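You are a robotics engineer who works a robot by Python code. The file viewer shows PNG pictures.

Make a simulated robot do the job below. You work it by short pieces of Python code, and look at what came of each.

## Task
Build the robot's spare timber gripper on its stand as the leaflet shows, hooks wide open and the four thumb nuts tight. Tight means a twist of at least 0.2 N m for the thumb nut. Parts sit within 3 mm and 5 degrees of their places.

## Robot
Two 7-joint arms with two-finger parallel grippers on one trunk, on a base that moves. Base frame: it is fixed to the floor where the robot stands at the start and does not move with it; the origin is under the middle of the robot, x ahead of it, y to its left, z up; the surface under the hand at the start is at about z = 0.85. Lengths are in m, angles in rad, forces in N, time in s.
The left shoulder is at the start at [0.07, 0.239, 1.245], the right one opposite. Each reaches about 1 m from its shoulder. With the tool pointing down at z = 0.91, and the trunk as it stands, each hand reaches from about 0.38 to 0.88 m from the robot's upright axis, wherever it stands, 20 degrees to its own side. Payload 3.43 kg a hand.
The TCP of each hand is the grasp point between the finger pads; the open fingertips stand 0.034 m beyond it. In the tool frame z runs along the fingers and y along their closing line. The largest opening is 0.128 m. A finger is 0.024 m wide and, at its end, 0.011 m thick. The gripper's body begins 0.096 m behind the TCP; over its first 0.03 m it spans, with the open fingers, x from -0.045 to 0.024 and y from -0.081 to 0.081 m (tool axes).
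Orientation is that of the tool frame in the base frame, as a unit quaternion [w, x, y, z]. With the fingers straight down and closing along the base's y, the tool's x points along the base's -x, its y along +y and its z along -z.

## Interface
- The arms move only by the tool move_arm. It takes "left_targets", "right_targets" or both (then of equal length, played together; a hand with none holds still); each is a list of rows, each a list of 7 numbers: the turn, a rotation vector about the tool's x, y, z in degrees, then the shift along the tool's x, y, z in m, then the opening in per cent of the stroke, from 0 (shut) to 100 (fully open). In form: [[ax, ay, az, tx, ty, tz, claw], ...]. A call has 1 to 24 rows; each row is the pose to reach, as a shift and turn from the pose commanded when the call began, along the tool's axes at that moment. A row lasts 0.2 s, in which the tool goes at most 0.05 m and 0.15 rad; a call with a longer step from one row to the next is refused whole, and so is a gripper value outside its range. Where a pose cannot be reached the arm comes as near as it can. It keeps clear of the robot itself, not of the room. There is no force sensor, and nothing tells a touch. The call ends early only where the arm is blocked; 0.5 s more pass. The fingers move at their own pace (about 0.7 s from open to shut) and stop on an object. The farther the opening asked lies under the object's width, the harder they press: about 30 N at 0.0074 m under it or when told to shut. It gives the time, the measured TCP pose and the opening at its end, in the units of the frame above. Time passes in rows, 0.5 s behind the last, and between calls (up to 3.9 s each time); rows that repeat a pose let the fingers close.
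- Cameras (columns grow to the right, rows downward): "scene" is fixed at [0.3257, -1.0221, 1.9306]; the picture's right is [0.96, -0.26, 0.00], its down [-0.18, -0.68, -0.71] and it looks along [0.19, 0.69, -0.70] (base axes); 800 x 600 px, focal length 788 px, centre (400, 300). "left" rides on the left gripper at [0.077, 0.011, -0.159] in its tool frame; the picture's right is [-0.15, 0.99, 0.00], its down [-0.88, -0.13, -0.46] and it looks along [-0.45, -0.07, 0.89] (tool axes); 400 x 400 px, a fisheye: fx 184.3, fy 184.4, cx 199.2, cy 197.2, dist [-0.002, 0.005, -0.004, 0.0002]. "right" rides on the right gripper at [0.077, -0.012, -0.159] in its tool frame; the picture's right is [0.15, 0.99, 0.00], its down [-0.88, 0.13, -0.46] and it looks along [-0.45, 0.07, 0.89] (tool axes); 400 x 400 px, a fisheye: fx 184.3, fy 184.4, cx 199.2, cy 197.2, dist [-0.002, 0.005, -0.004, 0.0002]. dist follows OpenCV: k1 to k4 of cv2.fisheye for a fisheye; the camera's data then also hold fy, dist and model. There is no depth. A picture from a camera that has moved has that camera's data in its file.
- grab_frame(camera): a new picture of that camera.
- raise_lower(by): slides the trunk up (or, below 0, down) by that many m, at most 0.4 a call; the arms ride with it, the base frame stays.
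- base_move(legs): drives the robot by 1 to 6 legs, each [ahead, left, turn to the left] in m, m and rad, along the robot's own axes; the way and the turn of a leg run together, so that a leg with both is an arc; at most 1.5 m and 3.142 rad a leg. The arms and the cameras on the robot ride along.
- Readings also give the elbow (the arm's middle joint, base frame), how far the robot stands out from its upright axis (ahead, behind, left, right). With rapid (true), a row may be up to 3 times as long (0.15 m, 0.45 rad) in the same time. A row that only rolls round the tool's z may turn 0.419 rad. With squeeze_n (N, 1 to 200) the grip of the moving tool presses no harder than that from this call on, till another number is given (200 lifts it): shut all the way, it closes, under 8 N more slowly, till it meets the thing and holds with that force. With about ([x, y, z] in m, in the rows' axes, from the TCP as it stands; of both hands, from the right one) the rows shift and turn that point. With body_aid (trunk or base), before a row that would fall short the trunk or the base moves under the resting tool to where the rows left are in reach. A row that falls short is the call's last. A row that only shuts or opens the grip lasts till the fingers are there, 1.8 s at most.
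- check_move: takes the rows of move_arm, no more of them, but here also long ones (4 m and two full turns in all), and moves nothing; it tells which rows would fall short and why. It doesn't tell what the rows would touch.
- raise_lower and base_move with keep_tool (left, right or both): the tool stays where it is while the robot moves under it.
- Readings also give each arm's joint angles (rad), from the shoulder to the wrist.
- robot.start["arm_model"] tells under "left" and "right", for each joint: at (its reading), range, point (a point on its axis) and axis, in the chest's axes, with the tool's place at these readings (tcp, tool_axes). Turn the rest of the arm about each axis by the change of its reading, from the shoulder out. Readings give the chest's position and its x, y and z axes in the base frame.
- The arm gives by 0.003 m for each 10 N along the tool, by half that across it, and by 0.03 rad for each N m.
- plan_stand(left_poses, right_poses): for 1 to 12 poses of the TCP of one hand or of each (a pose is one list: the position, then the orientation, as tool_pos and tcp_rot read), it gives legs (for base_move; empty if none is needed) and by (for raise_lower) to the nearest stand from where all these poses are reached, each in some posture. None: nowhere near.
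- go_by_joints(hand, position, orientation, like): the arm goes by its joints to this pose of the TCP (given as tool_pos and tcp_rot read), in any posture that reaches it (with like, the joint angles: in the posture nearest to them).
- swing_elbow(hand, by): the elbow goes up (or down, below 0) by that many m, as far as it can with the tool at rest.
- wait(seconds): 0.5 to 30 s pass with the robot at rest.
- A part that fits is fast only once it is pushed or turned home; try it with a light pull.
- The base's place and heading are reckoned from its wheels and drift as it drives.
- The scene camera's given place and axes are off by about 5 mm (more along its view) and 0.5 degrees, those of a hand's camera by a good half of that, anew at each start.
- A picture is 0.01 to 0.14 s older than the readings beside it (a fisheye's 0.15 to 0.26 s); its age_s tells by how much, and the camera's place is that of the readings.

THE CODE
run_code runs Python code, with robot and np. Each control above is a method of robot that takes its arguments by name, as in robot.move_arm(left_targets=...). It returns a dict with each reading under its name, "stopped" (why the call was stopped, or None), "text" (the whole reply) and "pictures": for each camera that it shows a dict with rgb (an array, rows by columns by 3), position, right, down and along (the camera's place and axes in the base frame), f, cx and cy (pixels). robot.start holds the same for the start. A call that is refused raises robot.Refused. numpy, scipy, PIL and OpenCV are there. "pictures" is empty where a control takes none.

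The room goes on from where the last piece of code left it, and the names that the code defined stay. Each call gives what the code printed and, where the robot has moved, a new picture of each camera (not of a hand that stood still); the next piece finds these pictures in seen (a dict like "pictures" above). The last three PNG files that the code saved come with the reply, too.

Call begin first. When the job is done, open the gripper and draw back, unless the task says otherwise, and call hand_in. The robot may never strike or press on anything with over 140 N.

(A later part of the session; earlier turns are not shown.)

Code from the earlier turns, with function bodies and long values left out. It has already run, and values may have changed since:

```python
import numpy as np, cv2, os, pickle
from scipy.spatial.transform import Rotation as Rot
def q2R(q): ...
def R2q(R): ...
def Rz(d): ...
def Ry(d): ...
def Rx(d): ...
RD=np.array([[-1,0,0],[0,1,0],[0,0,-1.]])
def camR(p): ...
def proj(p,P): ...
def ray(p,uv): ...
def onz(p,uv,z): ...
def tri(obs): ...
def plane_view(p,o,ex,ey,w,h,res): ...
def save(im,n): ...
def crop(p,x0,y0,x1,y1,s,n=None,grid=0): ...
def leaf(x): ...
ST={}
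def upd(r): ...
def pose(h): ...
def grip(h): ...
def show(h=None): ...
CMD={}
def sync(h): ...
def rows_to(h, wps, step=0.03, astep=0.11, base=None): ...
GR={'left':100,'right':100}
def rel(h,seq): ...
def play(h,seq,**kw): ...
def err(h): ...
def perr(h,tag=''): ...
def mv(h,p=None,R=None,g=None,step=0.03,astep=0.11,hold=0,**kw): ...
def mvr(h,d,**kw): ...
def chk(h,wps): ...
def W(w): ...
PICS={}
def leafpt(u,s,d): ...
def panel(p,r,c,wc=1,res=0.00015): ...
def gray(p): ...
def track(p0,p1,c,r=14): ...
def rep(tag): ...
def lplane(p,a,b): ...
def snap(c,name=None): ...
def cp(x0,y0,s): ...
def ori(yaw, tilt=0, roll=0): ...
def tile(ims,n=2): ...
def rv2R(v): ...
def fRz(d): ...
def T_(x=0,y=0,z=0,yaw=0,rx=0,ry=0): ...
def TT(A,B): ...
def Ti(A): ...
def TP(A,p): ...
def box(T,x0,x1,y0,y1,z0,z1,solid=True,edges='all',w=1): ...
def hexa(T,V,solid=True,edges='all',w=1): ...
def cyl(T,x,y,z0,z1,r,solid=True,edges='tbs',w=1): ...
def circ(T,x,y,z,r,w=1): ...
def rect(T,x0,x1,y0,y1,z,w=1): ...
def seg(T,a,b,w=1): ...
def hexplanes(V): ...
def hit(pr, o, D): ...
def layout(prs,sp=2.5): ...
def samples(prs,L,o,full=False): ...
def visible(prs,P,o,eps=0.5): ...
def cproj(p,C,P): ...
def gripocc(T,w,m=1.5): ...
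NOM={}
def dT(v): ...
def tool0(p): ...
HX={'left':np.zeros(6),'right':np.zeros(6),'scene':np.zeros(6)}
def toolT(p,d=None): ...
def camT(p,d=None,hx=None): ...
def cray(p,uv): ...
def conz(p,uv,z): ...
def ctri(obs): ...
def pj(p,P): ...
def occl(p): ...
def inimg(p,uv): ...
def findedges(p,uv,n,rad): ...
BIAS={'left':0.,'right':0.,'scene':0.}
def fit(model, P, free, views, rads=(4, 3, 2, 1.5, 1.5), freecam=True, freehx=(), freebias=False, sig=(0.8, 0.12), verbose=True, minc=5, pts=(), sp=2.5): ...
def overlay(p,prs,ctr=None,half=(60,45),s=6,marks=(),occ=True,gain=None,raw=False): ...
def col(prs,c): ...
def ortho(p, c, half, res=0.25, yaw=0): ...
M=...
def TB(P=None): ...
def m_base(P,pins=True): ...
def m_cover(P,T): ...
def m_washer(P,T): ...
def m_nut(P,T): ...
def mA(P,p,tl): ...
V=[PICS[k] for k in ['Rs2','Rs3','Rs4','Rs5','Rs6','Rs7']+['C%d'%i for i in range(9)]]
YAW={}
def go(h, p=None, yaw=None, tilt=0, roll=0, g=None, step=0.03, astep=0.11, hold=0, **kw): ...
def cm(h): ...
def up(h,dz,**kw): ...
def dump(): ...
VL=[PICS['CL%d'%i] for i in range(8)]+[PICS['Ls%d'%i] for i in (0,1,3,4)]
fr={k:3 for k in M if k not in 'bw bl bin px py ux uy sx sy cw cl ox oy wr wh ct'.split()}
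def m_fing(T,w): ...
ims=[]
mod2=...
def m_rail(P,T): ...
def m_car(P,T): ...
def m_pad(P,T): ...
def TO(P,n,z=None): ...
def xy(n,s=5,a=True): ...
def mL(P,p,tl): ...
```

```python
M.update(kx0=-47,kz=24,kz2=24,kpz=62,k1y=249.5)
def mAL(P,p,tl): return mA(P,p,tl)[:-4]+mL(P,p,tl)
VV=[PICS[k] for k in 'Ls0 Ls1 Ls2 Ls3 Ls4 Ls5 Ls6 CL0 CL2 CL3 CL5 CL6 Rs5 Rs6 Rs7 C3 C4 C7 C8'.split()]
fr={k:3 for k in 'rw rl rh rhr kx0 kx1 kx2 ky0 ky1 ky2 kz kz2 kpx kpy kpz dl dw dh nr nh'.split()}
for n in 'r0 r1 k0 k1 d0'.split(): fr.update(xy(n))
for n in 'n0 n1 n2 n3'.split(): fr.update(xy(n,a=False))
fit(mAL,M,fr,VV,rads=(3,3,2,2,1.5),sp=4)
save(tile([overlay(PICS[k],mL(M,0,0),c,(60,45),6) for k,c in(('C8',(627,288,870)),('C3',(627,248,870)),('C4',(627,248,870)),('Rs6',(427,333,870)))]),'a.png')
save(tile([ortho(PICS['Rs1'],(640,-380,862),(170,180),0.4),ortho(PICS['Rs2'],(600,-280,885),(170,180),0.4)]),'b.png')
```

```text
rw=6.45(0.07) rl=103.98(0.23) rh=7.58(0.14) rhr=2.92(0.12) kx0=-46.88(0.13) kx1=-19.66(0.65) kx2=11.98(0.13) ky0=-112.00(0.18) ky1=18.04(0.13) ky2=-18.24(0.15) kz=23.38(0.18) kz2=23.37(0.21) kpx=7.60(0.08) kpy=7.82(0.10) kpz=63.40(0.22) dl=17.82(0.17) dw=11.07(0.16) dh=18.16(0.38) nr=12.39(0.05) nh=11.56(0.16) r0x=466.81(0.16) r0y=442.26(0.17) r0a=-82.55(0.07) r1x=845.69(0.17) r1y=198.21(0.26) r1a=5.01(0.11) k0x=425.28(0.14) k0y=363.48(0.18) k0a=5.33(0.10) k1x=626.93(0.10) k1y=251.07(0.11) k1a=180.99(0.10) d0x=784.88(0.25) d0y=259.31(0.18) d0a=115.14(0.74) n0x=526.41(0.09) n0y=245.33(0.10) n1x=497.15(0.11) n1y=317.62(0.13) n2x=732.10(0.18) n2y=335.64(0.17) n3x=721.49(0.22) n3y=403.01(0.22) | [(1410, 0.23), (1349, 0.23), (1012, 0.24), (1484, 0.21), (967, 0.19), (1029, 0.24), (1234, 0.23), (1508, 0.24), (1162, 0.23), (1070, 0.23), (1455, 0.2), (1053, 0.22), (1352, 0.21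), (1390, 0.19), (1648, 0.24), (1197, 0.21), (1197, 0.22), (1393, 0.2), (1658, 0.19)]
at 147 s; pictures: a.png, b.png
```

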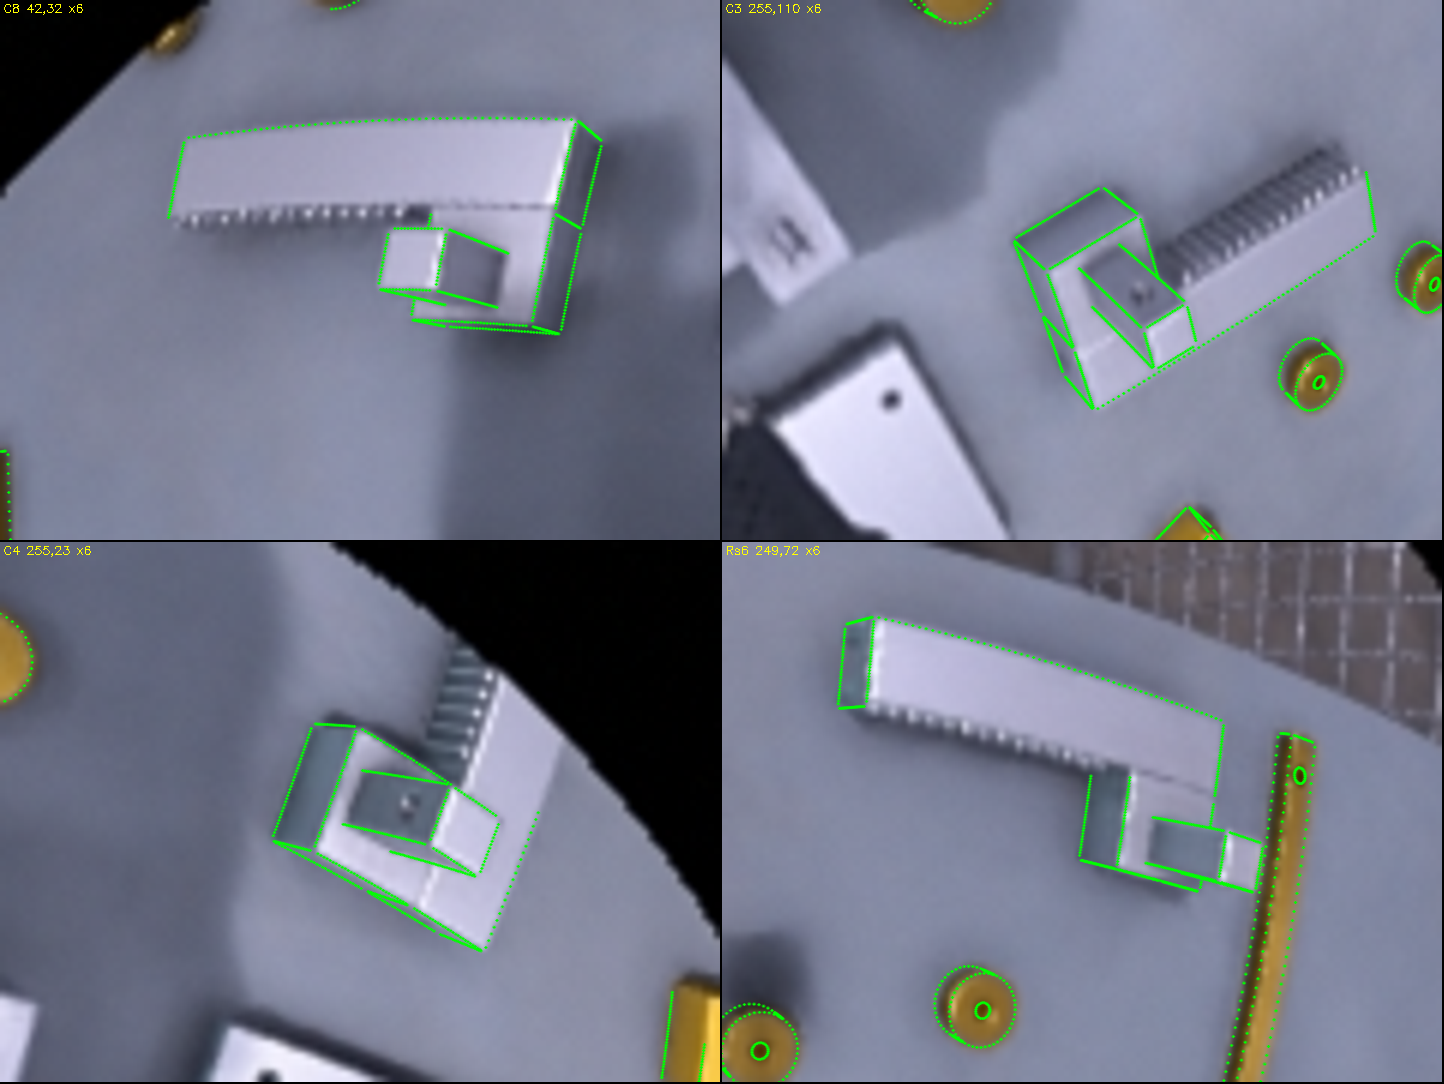

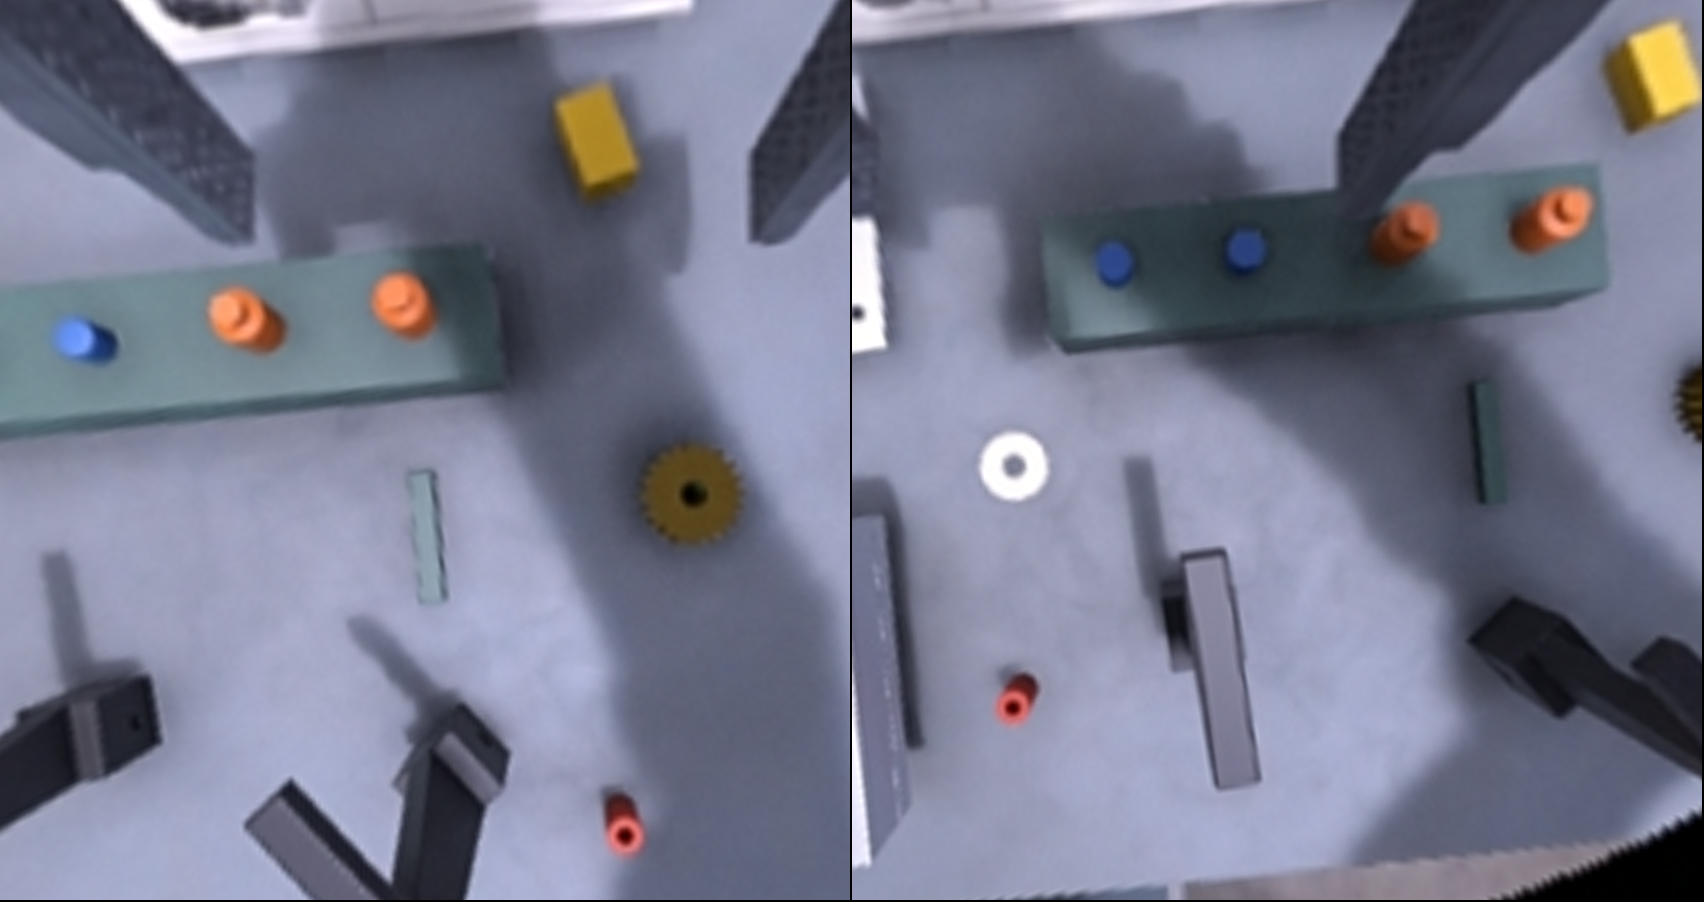

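```python
lib7=r'''
ODO=[(np.zeros(3),np.eye(3))]   # my world (mm) = ODO * reported frame
def pose(h):
    t,R=TT(ODO[0],(np.array(ST[h+'_tool_pos'],float)*1000,q2R(ST[h+'_tcp_rot']))); return t/1000,R
def snap(c,name=None):
    r=robot.grab_frame(camera=c); p=dict(r['pictures'][c])
    if c!='scene':
        t,R=TT(ODO[0],(np.array(p['position'])*1000,camR(p))); p['position']=t/1000; p['right'],p['down'],p['along']=R.T
        p['tool']=pose(c); p['w']=grip(c); p['q']=ST[c+'_joint angles']; p['cmd']=(CMD[c][0].copy(),CMD[c][1].copy())
    p['cam']=c; p['name']=name or c
    if name: PICS[name]=p
    return p
WORLD={}; HELD={'left':None,'right':None}; OFF={'left':np.zeros(3),'right':np.zeros(3)}; LP={}
def Gof(P,h):
    G0=HELD[h]['G']; g=np.array([P['g%s%d'%(h[0],i)] for i in range(6)]); return (G0[0]+g[:3],rv2R(np.radians(g[3:]))@G0[1])
def world(P,skip=()): return sum([f(P) for k,f in WORLD.items() if k not in skip],[])
def mW(P,p,tl):
    o=world(P); h=p['cam']
    if h!='scene' and HELD[h]: o+=col(HELD[h]['fn'](P,TT(tl,Gof(P,h))),(255,0,0))
    return o
def loc(h,name=None,free=None,rads=(3,2,1.5,1.5),verbose=False,gsig=None):
    p=snap(h,name); free=dict(free or {})
    if gsig is not None and HELD[h]: free.update({'g%s%d'%(h[0],i):s for i,s in enumerate(gsig) if s>0})
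    if free: mod=mW
    else:
        st=world(M); mod=lambda P,p,tl: st+(col(HELD[h]['fn'](P,TT(tl,Gof(P,h))),(255,0,0)) if HELD[h] else [])
    fit(mod,M,free,[p],rads=rads,verbose=verbose or bool(free),sp=3)
    T=toolT(p); p['dev']=T[0]-cm(h); p['adev']=np.degrees(Rot.from_matrix(T[1]@CMD[h][1].T).as_rotvec()); LP[h]=p
    return p
def hold(h,fn,Tpart,Ttool,centre=None):
    G=TT(Ti(Ttool),Tpart)
    if centre is not None: G=(G[0]-np.array([0,TP(G,centre)[1],0]),G[1])
    HELD[h]=dict(fn=fn,G=G)
    for i in range(6): M['g%s%d'%(h[0],i)]=0.
def partT(h,p=None): return TT(toolT(p or LP[h]),Gof(M,h))
def desc(T,ref=None):
    D=TT(Ti(ref or TB()),T); return '%s rot %s'%(np.round(D[0],2),np.round(np.degrees(Rot.from_matrix(D[1]).as_rotvec()),2))
def servo_tool(h,Tt,p=None,step=0.01,hold=3,rot=True,**kw):
    p=p or LP[h]; T=toolT(p); c=p['cmd']
    return mv(h,c[0]+(Tt[0]-T[0])/1000,(Tt[1]@T[1].T@c[1]) if rot else c[1],step=step,hold=hold,**kw)
def servo(h,Tp,p=None,**kw): return servo_tool(h,TT(Tp,Ti(Gof(M,h))),p,**kw)
def A_(x=0,y=0,z=0,yaw=0): return TT(TB(),T_(x,y,z,yaw))
def jaw(h,w,hold=4,**kw):
    r=play(h,[(CMD[h][0],CMD[h][1],W(w/1000))]*hold,**kw); return grip(h)*1000
def view(h,ctr,half=(70,50),s=5,p=None,**kw):
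    p=p or LP[h]; return overlay(p,mW(M,p,toolT(p)),ctr,half,s,**kw)
def relocate(views):
    # fit the stand's pose in the drifting frame, then move the frame
    P=dict(M,ox_=0.,oy_=0.,oa_=0.); st=world(M); c=np.array([M['bx'],M['by'],0])
    def D(P): R=fRz(P['oa_']); return (c-R@c+np.array([P['ox_'],P['oy_'],0]),R)
    def mod(P,p,tl):
        T=D(P); return [dict(q,c=TP(T,q['c']),R=T[1]@q['R']) if q['t']=='cyl' else dict(q,V=TP(T,q['V'])) for q in st]
    fit(mod,P,dict(ox_=10,oy_=10,oa_=2),views,rads=(7,6,5,4,3,2,1.5),sp=4)
    Di=Ti(D(P)); ODO[0]=TT(Di,ODO[0])
    for h in CMD: t,R=TT(Di,(CMD[h][0]*1000,CMD[h][1])); CMD[h]=(t/1000,R)
    for p in views: p['tool0']=TT(Di,p['tool0'])
def dump():
    pickle.dump(dict(M=M,HX=HX,NOM=NOM,BIAS=BIAS,CMD=CMD,YAW=YAW,GR=GR,ODO=ODO),open('state.pk','wb'))
'''
open('lib7.py','w').write(lib7); exec(lib7)
WORLD.update(base=m_base,cover=lambda P:m_cover(P,T_(P['cx'],P['cy'],P['cz'],P['cyaw'])),washer=lambda P:m_washer(P,T_(P['wx'],P['wy'],P['tz'])),
  r0=lambda P:m_rail(P,TO(P,'r0')),r1=lambda P:m_rail(P,TO(P,'r1')),k0=lambda P:m_car(P,TO(P,'k0')),k1=lambda P:m_car(P,TO(P,'k1')),d0=lambda P:m_pad(P,TO(P,'d0')))
for i in range(4): WORLD['n%d'%i]=(lambda i:lambda P:m_nut(P,TO(P,'n%d'%i)))(i)
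go('left',[560,220,1060],0)
r=upd(robot.base_move(legs=[[0.06,-0.12,0]])); print(r['text'])
upd(robot.wait(seconds=1)); sync('left'); sync('right')
pl=snap('left','O0'); pr=snap('right','O1')
save(tile([view('left',(200,130),(150,110),3,p=pl),view('right',(250,150),(150,110),3,p=pr)]),'a.png')
```

```text
time: 152.1
left_tool_pos: [0.6153, 0.1032, 1.0606]
left_tcp_rot: [0.0, 0.0, 1.0, -0.002]
left_grip_width: 0.128
left_joint angles: [2.037, 0.702, -2.143, 1.974, 1.808, -1.203, 1.127]
left_elbow: [0.4455, 0.3771, 1.4133]
right_tool_pos: [0.6762, -0.4161, 1.0802]
right_tcp_rot: [0.001, 0.0, 1.0, 0.001]
right_grip_width: 0.128
right_joint angles: [1.765, 0.843, -1.73, 1.74, -1.449, 1.531, -2.257]
right_elbow: [0.4334, -0.6552, 1.3248]
trunk travel left (down, up): [-0.753, 0.187]
robot x, y, heading: [0.055, -0.1206, -0.005]
stands out: [0.672, 0.299, 0.578, 0.616]
chest position: [0.065, -0.1179, 1.272]
chest axes: [[1.0, -0.0008, -0.0038], [0.0008, 1.0, -0.0002], [0.0038, 0.0002, 1.0]]
at 153 s; pictures: scene, right, left, a.png
```

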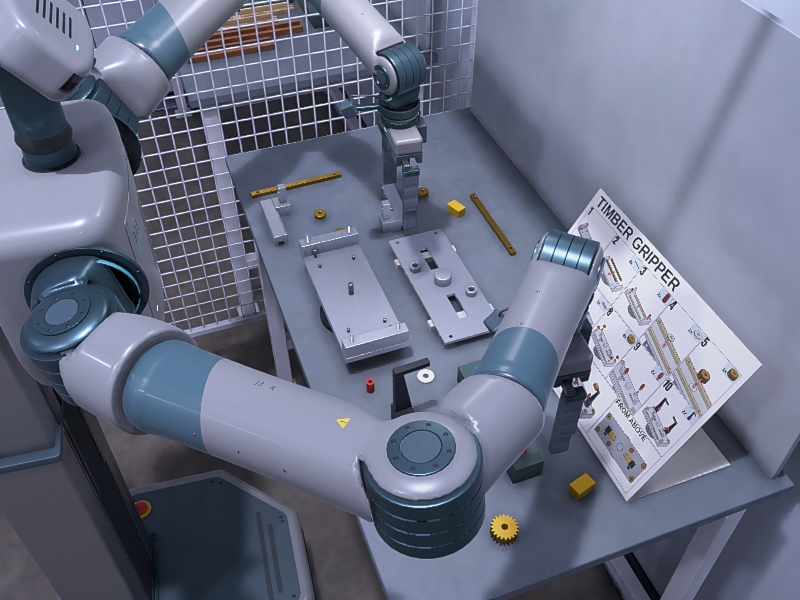

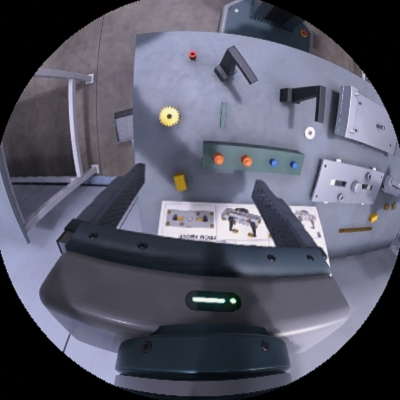

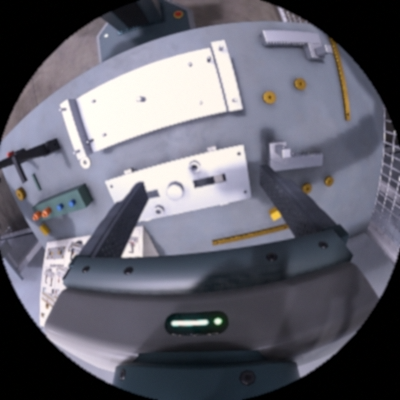

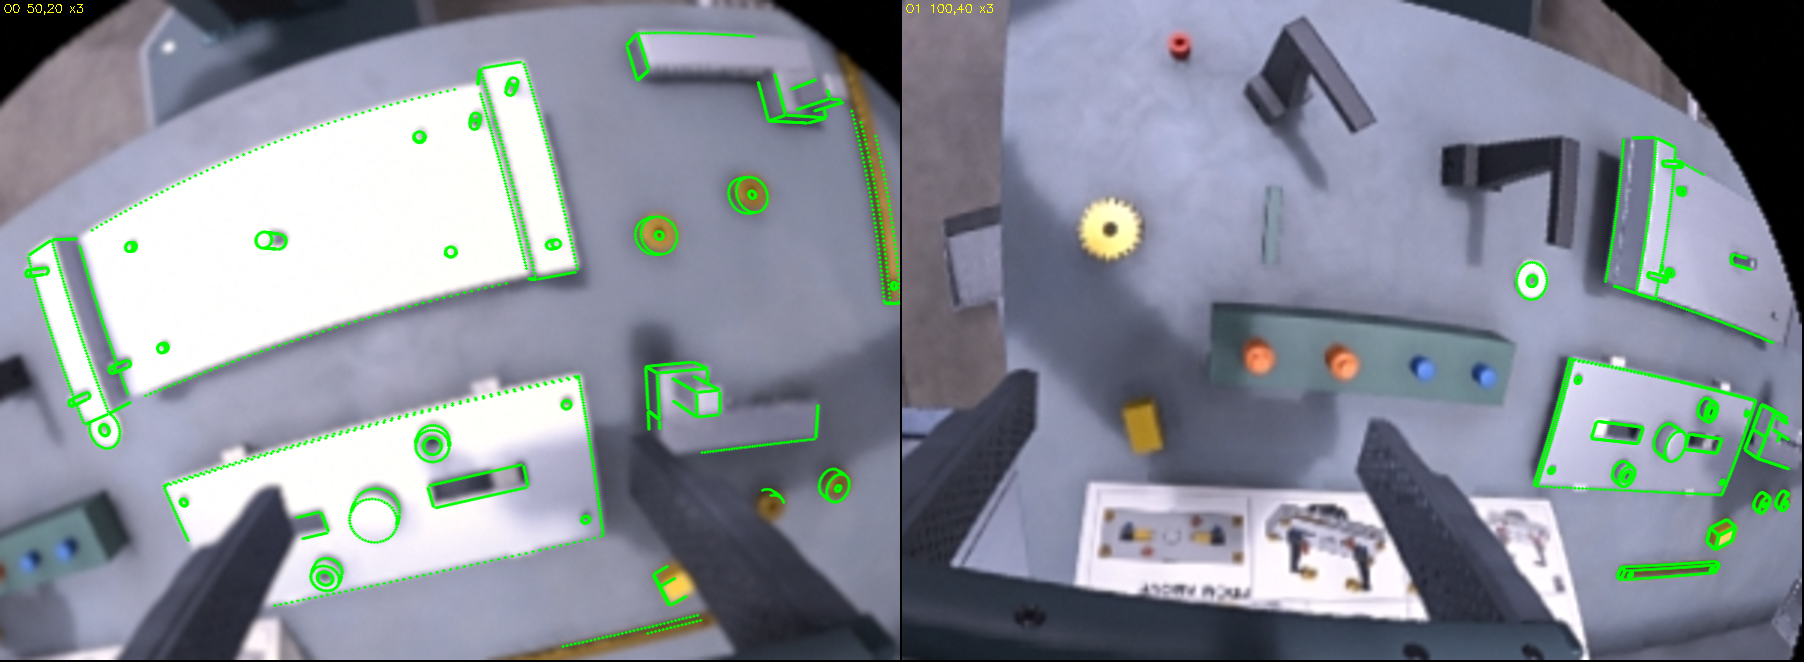

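```python
vs=[pl,pr]
go('left',[560,100,1010],-40,hold=3); vs.append(snap('left'))
go('left',[700,150,1000],-85,hold=3); vs.append(snap('left'))
relocate(vs); print(ODO[0][0],np.degrees(np.arctan2(ODO[0][1][1,0],ODO[0][1][0,0])))
h='left'
print(chk(h,[([M['r1x']/1000,M['r1y']/1000,z],ori(M['r1a']-90)) for z in (0.95,0.885)]))
go(h,[M['r1x'],M['r1y'],960],M['r1a']-90,g=W(0.04)); go(h,[M['r1x'],M['r1y'],915],hold=3)
p=loc(h,free=xy('r1',1)); print(p['dev'],p['adev'],p['d']); show(h)
save(view(h,(200,140),(110,110),4),'a.png')
```

```text
ox_=-1.62(0.43) oy_=1.25(0.45) oa_=0.03(0.06) | [(1678, 0.22), (1335, 0.23), (1115, 0.23), (1205, 0.25)]
[ 1.6059 -1.0101  0.    ] -0.02719972074905325
every row is in reach
r1x=846.17(0.19) r1y=198.50(0.25) r1a=4.98(0.08) | [(997, 0.27)]
[0.7665 1.8847 4.3358] [-0.198  -0.129   0.0169] [-0.6631 -0.9495  0.1476  0.0103 -0.0284 -0.0107]
left [0.8466 0.2014 0.9191] rpy [ -0.01  -0.16 -85.08] w 0.04 q [1.578, 0.461, -2.004, 0.86, 1.868, -1.248, -1.133] elb [0.5254, 0.2826, 1.2511] stop None t 160.4
at 160 s; pictures: scene, left, a.png
```

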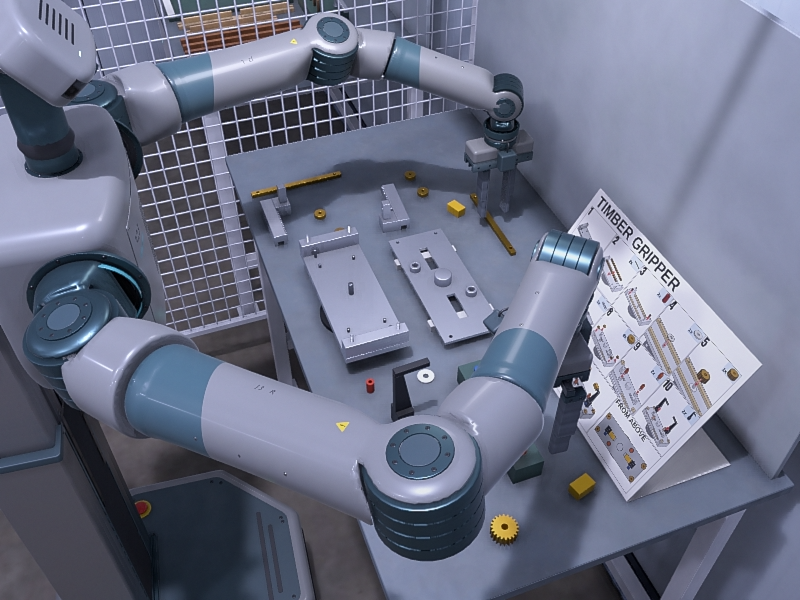

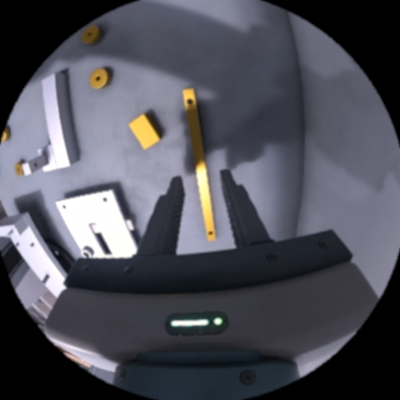

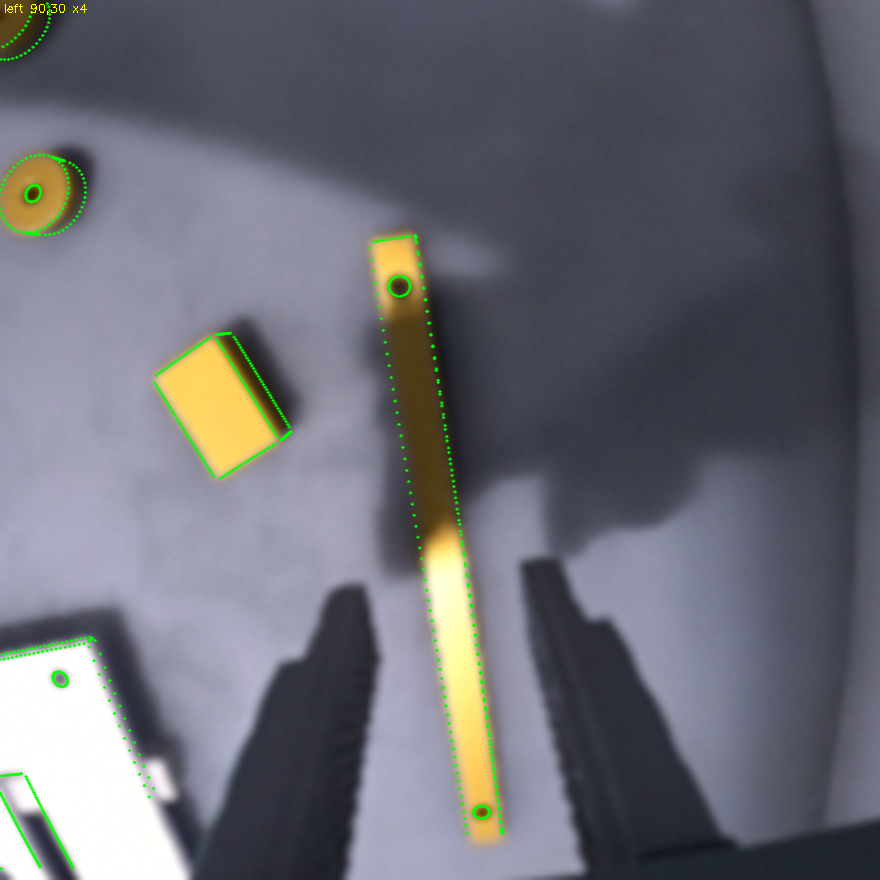

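```python
def TL(x,y,z,yaw,tilt=0,roll=0): return (np.array([x,y,z],float),ori(yaw,tilt,roll))
def reach(h,T,n=3,tol=0.35,free=None,gsig=None,part=False,quiet=False,**kw):
    for i in range(n):
        (servo if part else servo_tool)(h,T,**kw); p=loc(h,free=free,gsig=gsig)
        C=partT(h) if part else toolT(p); e=C[0]-T[0]; a=np.degrees(Rot.from_matrix(C[1]@T[1].T).as_rotvec())
        if not quiet: print(' err',np.round(e,2),np.round(a,2),'dev',np.round(p['dev'],1))
        if np.abs(e).max()<tol: break
    return e
import inspect
open('lib8.py','w').write('''
def TL(x,y,z,yaw,tilt=0,roll=0): return (np.array([x,y,z],float),ori(yaw,tilt,roll))
''')
reach(h,TL(M['r1x'],M['r1y'],890,M['r1a']-90),2)
reach(h,TL(M['r1x'],M['r1y'],885.5,M['r1a']-90),2)
print(jaw(h,0,6)); p=loc(h,free=xy('r1',1)); print(toolT(p)[0],p['dev'])
hold(h,m_rail,TO(M,'r1'),toolT(p),centre=[0,0,4]); del WORLD['r1']; print(HELD[h]['G'])
up(h,40,step=0.01,hold=2); p=loc(h,gsig=(1,.3,.5,.3,1,.3))
save(view(h,(200,140),(110,110),4),'a.png')
```

```text
err [ 0.29 -1.88 -3.58] [ 0.29 -0.17  0.02] dev [1.1 0.  0.8]
 err [-0.14 -0.37 -0.18] [-0.24  0.06  0.06] dev [ 0.9 -0.4  0.6]
 err [-0.75  0.07  0.86] [0.21 0.01 0.05] dev [ 0.2 -0.3  1.4]
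 err [0.28 0.21 0.54] [-0.29  0.23  0.04] dev [ 0.4 -0.1  2. ]
11.4
r1x=846.25(0.24) r1y=198.33(0.30) r1a=5.36(0.11) | [(665, 0.32)]
[846.3466 198.9671 886.0162] [0.3422 0.1664 1.9511]
(array([-0.4695,  0.0216, 36.1273]), array([[ 0.006 ,  1.    , -0.0044],
       [ 1.    , -0.0061, -0.0054],
       [-0.0054, -0.0044, -1.    ]]))
gl0=-0.22(0.34) gl1=-0.05(0.13) gl2=0.03(0.50) gl3=0.02(0.30) gl4=0.04(0.95) gl5=-0.11(0.11) | [(989, 0.32)]
at 168 s; pictures: scene, left, a.png
```

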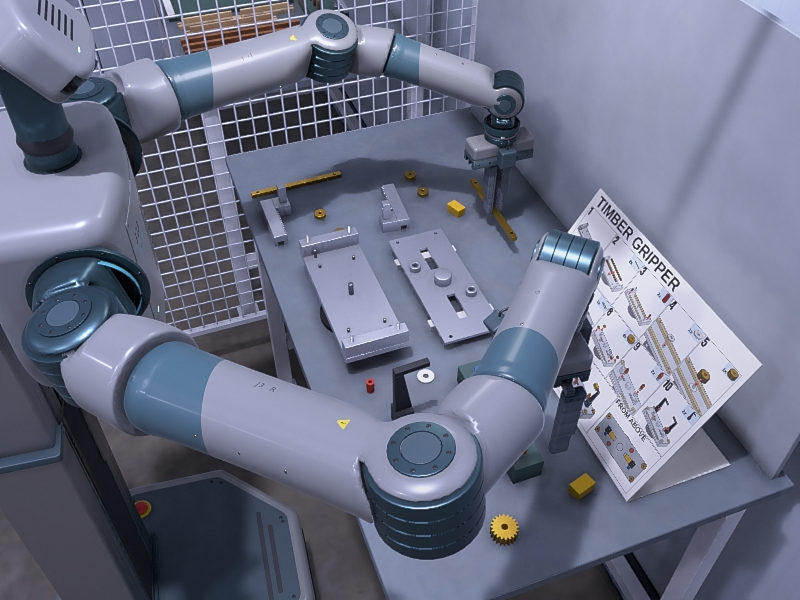

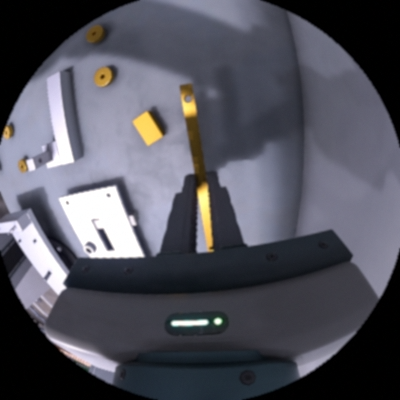

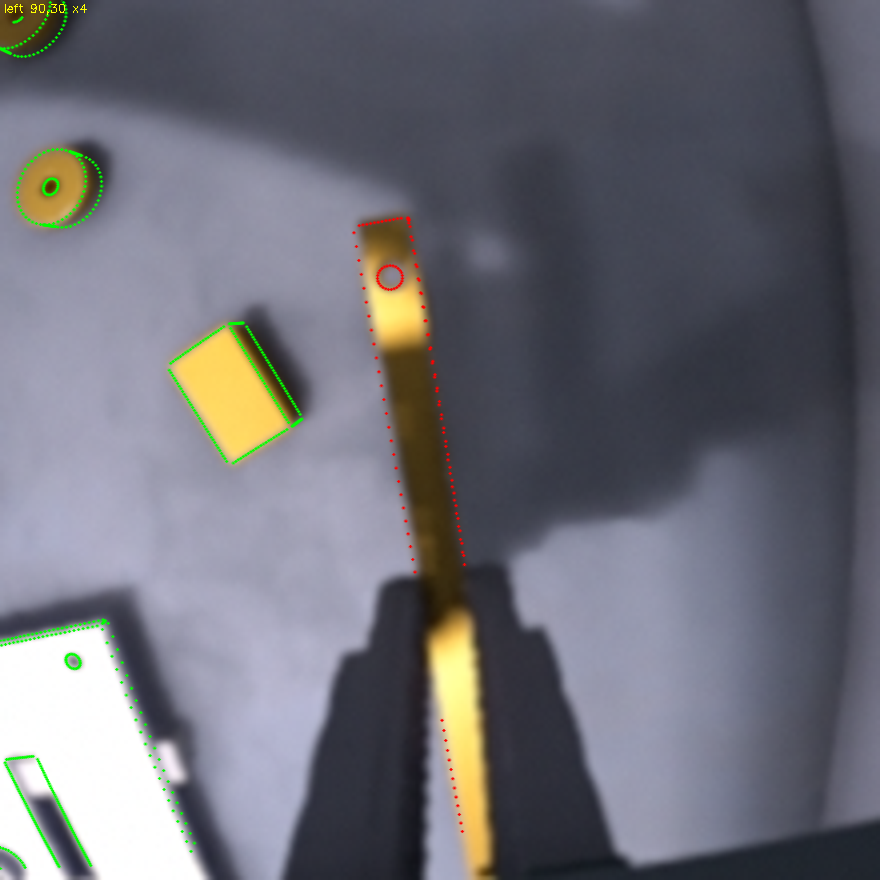

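```python
lib8=r'''
def TL(x,y,z,yaw,tilt=0,roll=0): return (np.array([x,y,z],float),ori(yaw,tilt,roll))
def servo_tool(h,Tt,p=None,step=0.01,hold=3,rot=0.6,gain=1.0,**kw):
    p=p or LP[h]; T=toolT(p); c=p['cmd']
    # new aim = target minus the (filtered) deviation
    OFF[h]=OFF[h]+gain*(p['dev']-OFF[h]); AOFF[h]=AOFF[h]+rot*(p['adev']-AOFF[h])
    return mv(h,(Tt[0]-OFF[h])/1000,rv2R(-np.radians(AOFF[h]))@Tt[1],step=step,hold=hold,**kw)
AOFF={'left':np.zeros(3),'right':np.zeros(3)}
def reach(h,T,n=3,tol=0.35,free=None,gsig=None,part=False,quiet=False,g0=0.6,**kw):
    for i in range(n):
        (servo if part else servo_tool)(h,T,gain=g0 if i==0 else 0.85,rot=0.4,**kw); p=loc(h,free=free,gsig=gsig)
        C=partT(h) if part else toolT(p); e=C[0]-T[0]; a=np.degrees(Rot.from_matrix(C[1]@T[1].T).as_rotvec())
        if not quiet: print(' err',np.round(e,2),np.round(a,2),'dev',np.round(p['dev'],1),np.round(p['adev'],2))
        if np.abs(e).max()<tol: break
    return e
def goP(h,Tp,yaw,dz=0,**kw):
    # coarse move so that the held part gets to Tp (+dz)
    T=TT(Tp,Ti(Gof(M,h))); go(h,T[0]+[0,0,dz],yaw,**kw)
def rep(h,tag=''):
    p=loc(h); print(tag,'part' if HELD[h] else 'tool',desc(partT(h) if HELD[h] else (toolT(p)[0],toolT(p)[1]@RD.T)),'dev',np.round(p['dev'],1),np.round(p['adev'],2),'w',round(grip(h)*1000,1)); return p
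'''
open('lib8.py','w').write(lib8); exec(lib8)
M.update(rw=6.1,rh=8,ph=5,pr=2.6)
go(h,[800,180,1000]); goP(h,A_(34,0,0),-84.5,dz=65); goP(h,A_(34,0,0),-84.5,dz=25,step=0.015,hold=3)
p=loc(h,gsig=(1,.3,0,0,0,.3)); print(p['dev'],p['adev'])
reach(h,A_(34,0,9),3,part=True)
save(view(h,(200,145),(70,110),4,raw=True),'a.png')
```

```text
gl0=-1.19(0.24) gl1=0.02(0.11) gl5=-0.00(0.09) | [(1152, 0.31)]
[-1.695   0.3267  1.6798] [0.0934 0.1111 0.0393]
 err [ 1.16 -0.13  0.9 ] [ 0.    0.09 -0.13] dev [0.2 0.1 1.9] [ 0.04  0.13 -0.11]
 err [ 0.31 -0.8  -0.07] [ 0.16  0.03 -0.15] dev [ 0.4 -0.8  1.7] [ 0.2   0.11 -0.18]
 err [ 0.01 -0.74  0.13] [ 0.08 -0.   -0.26] dev [ 0.3 -1.5  1.8] [ 0.18  0.09 -0.35]
at 177 s; pictures: scene, left, a.png
```

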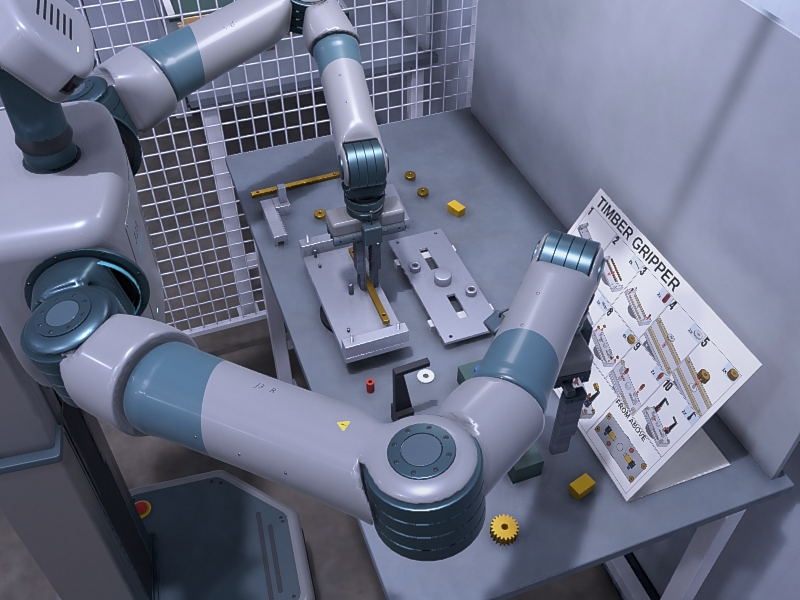

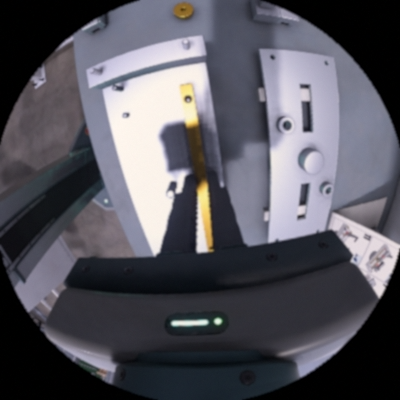

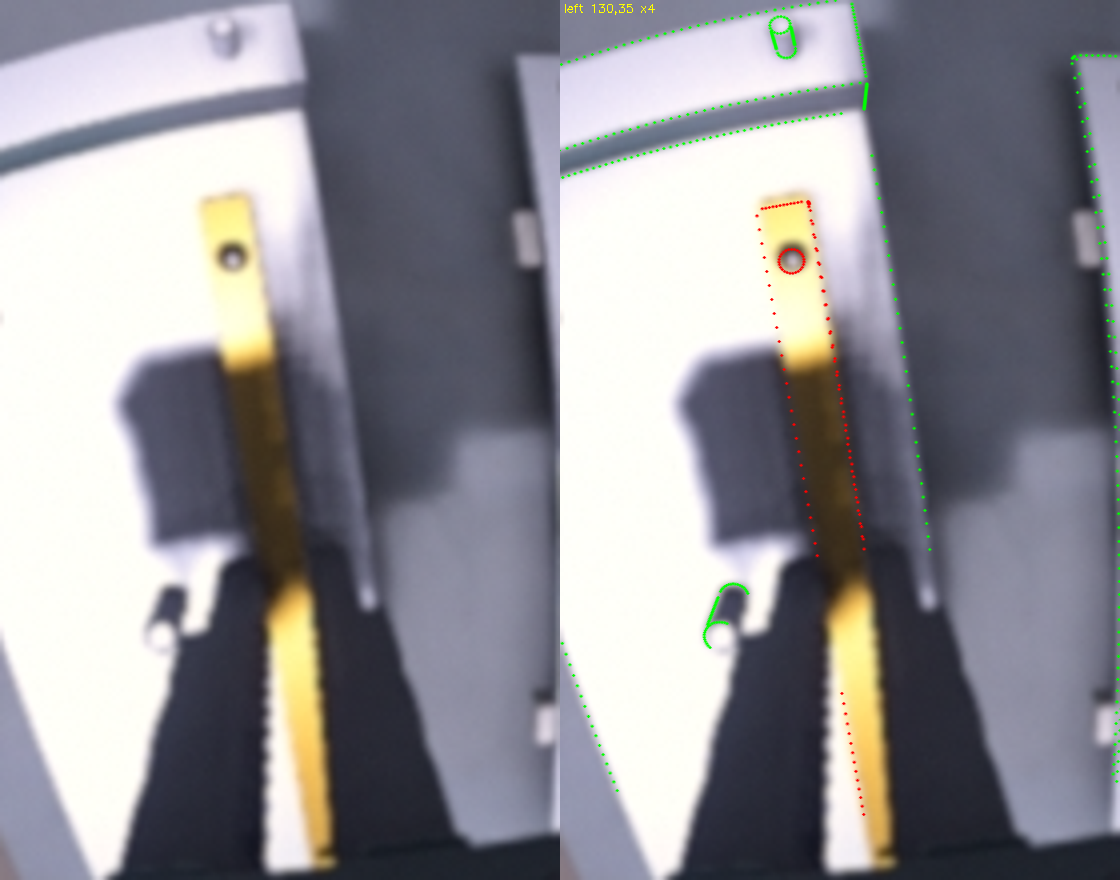

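```python
M['gl0']=-0.1
rep(h)
OFF[h]=LP[h]['dev'].copy()
servo(h,A_(34,0,6)); rep(h)
for i in range(4):
    up(h,-2,hold=2); p=rep(h)
save(view(h,(200,145),(70,110),4,raw=True),'a.png')
```

```text
part [33.95  0.36  9.12] rot [ 0.07 -0.01 -0.25] dev [ 0.3 -1.5  1.8] [ 0.18  0.09 -0.35] w 11.4
 part [34.09 -0.04  5.58] rot [-0.01  0.12  0.03] dev [ 0.5 -1.5  1.4] [ 0.13  0.21 -0.21] w 11.4
 part [33.86 -0.    4.25] rot [-0.12  0.06  0.2 ] dev [ 0.2 -1.4  2.1] [ 0.02  0.14 -0.04] w 11.4
 part [34.   -0.13  1.91] rot [0.04 0.11 0.15] dev [ 0.4 -1.6  1.8] [ 0.18  0.21 -0.1 ] w 11.4
 part [34.13 -0.05  1.59] rot [0.11 0.09 0.15] dev [ 0.5 -1.6  3.4] [ 0.25  0.19 -0.09] w 11.4
 part [34.2   0.03  1.33] rot [0.12 0.04 0.15] dev [ 0.6 -1.5  5.2] [ 0.26  0.14 -0.09] w 11.4
at 180 s; pictures: scene, left, a.png
```

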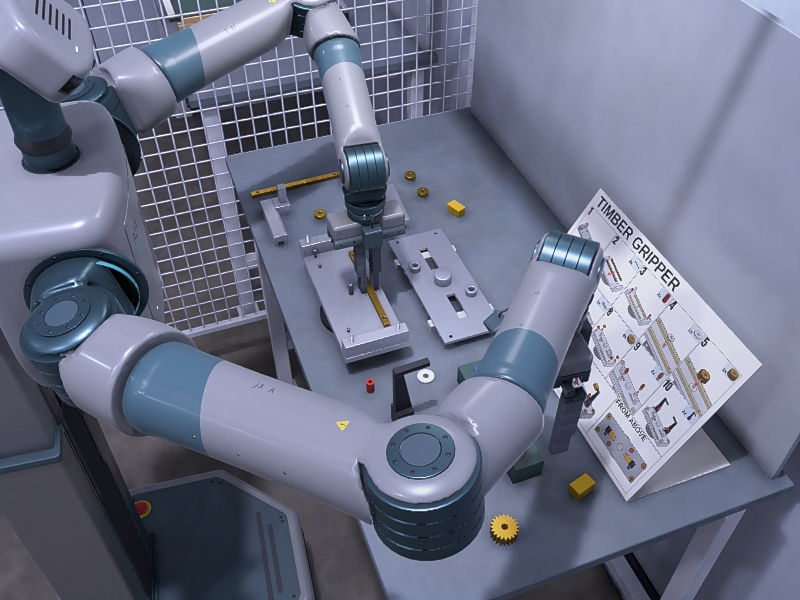

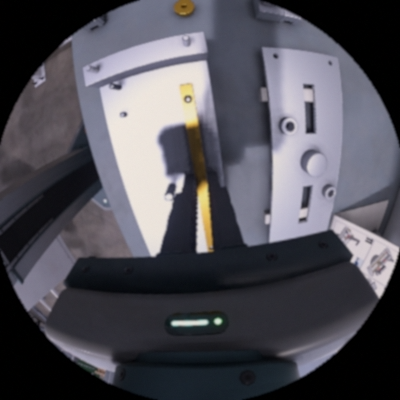

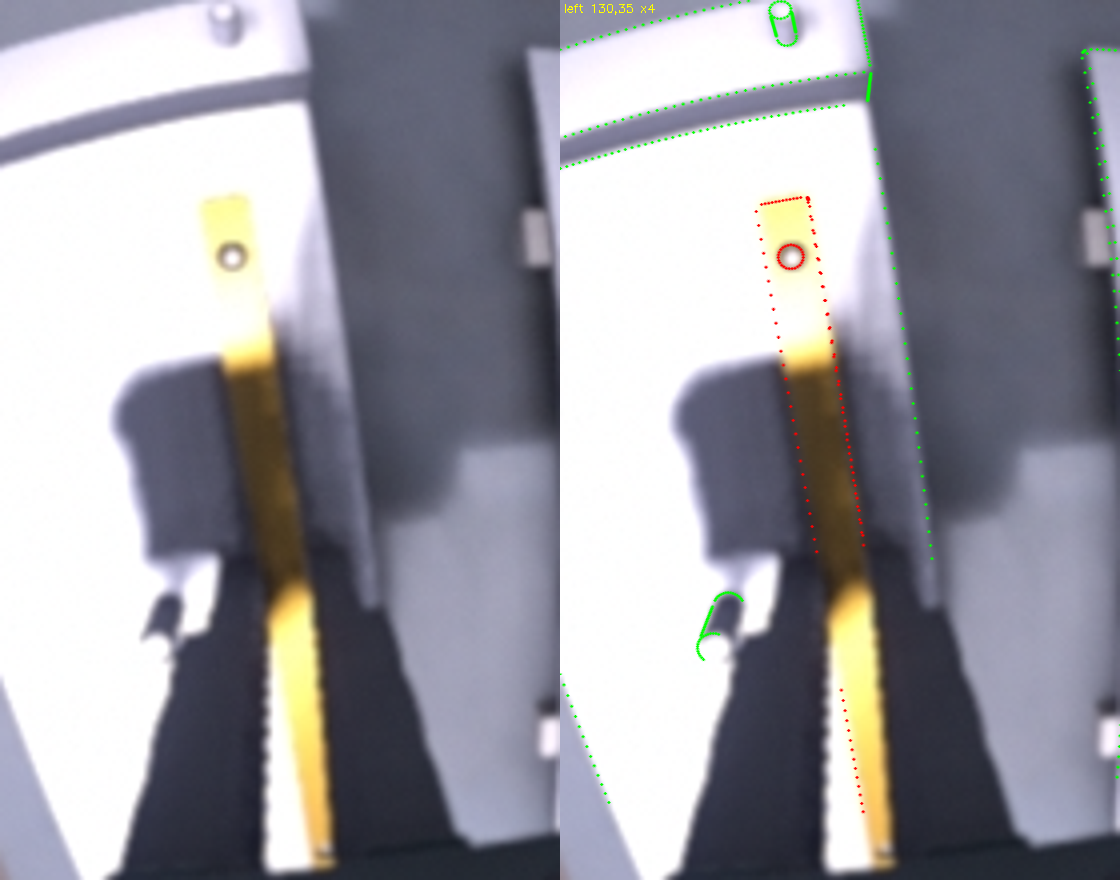

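```python
for i in range(3):
    up(h,-2,hold=2); p=rep(h)
```

```text
part [34.13 -0.12  1.61] rot [ 0.11 -0.02  0.15] dev [ 0.5 -1.6  7.5] [ 0.26  0.08 -0.1 ] w 11.4
 part [34.14 -0.11  1.59] rot [ 0.12 -0.01  0.14] dev [ 0.5 -1.6  9.4] [ 0.26  0.09 -0.11] w 11.4
 part [34.14 -0.09  1.65] rot [ 0.07 -0.01  0.14] dev [ 0.5 -1.6 11.5] [ 0.22  0.09 -0.1 ] w 11.5
at 182 s; pictures: scene
```

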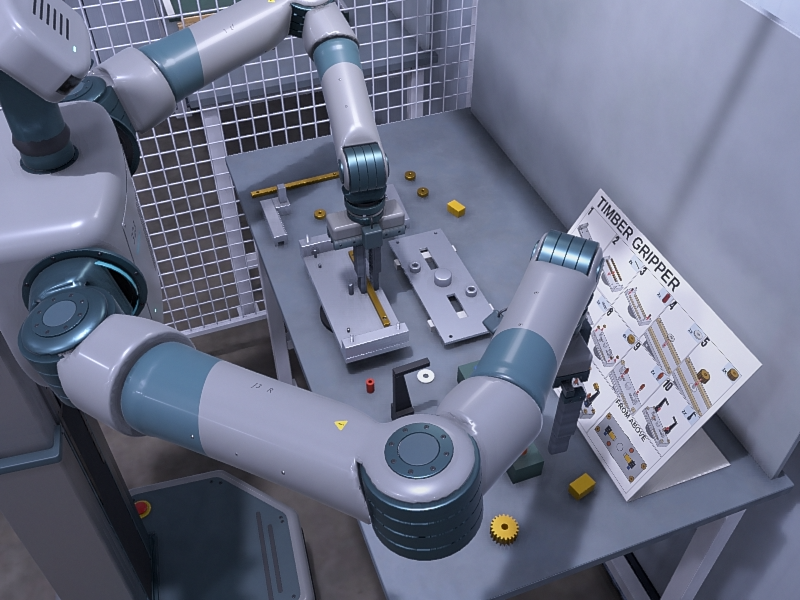

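```python
print(p['d'],pose(h)[0])
for dz in (-8,-1.5,-1.5,-1):
    up(h,-dz,hold=2); p=rep(h); print(p['d'])
```

```text
[ 0.2823 -0.2813  0.4565  0.1226  0.1409  0.0552] [0.5368 0.0231 0.9372]
 part [34.1  -0.07  1.21] rot [0.02 0.07 0.12] dev [ 0.5 -1.5  3. ] [ 0.16  0.16 -0.13] w 11.4
[ 0.2987 -0.2103  0.1134  0.0698  0.2025  0.0354]
 part [34.11 -0.1   1.42] rot [0.01 0.07 0.11] dev [ 0.5 -1.5  1.8] [ 0.15  0.16 -0.13] w 11.4
[ 0.3146 -0.2386  0.2895  0.0943  0.1358  0.0564]
 part [33.96  0.08  2.5 ] rot [-0.22  0.08  0.13] dev [ 0.3 -1.2  1.3] [-0.08  0.15 -0.12] w 11.4
[ 0.5125 -0.6891 -0.623   0.0778  0.1302  0.0183]
 part [33.79  0.12  3.89] rot [-0.17  0.11  0.13] dev [ 0.2 -1.3  1.7] [-0.03  0.18 -0.11] w 11.4
[ 0.7663 -1.1616  0.8707  0.0451  0.1618  0.0191]
at 185 s; pictures: scene
```

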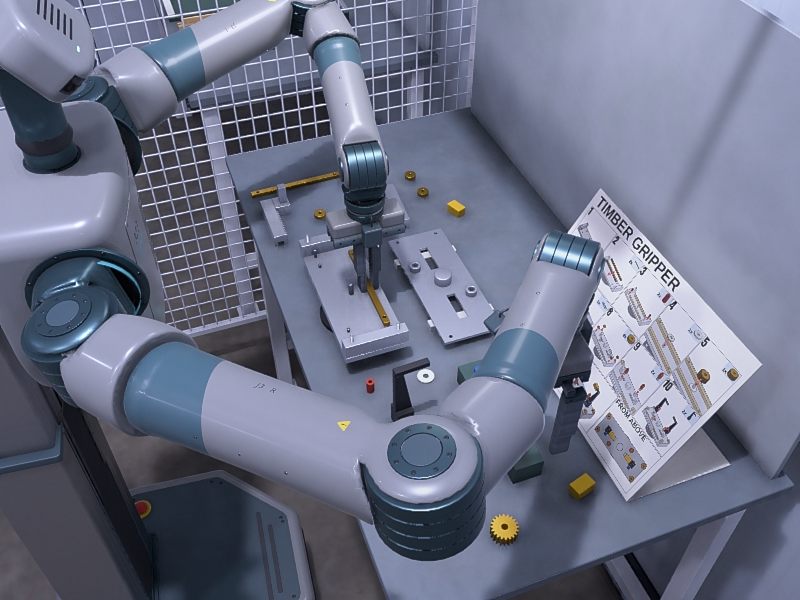

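```python
up(h,-4.5,hold=2); rep(h); up(h,1.3,hold=1)
print(jaw(h,24)); HELD[h]=None
M.update(r1x=34,r1y=0,r1z=0,r1a=0)
def TA(P,n): return TT(TB(P),T_(P[n+'x'],P[n+'y'],P[n+'z'],P.get(n+'a',0)))
WORLD['r1']=lambda P:m_rail(P,TA(P,'r1'))
up(h,65,step=0.015)
go(h,[560,250,1010],-30,g=W(0.04)); print(ST['stands out'],ST['left_elbow'])
go(h,[500,380,990],M['r0a']+90); print(ST['stands out'],ST['left_elbow'])
show(h)
```

```text
part [33.86  0.24  1.36] rot [-0.15  0.05  0.13] dev [ 0.2 -1.1  3.7] [-0.    0.13 -0.11] w 11.4
24.5
ELBOW [0.673, 0.299, 0.696, 0.615]
[0.673, 0.299, 0.696, 0.615] [0.3318, 0.4953, 1.3326]
ELBOW [0.673, 0.299, 0.738, 0.614]
[0.673, 0.299, 0.738, 0.614] [0.2042, 0.5435, 1.2833]
left [0.5016 0.3821 0.9896] rpy [-0.01 -0.11  7.43] w 0.0394 q [1.859, 1.466, -2.021, 2.077, 1.511, -1.408, 0.74] elb [0.2042, 0.5435, 1.2833] stop None t 194.0
at 194 s; pictures: scene, left
```

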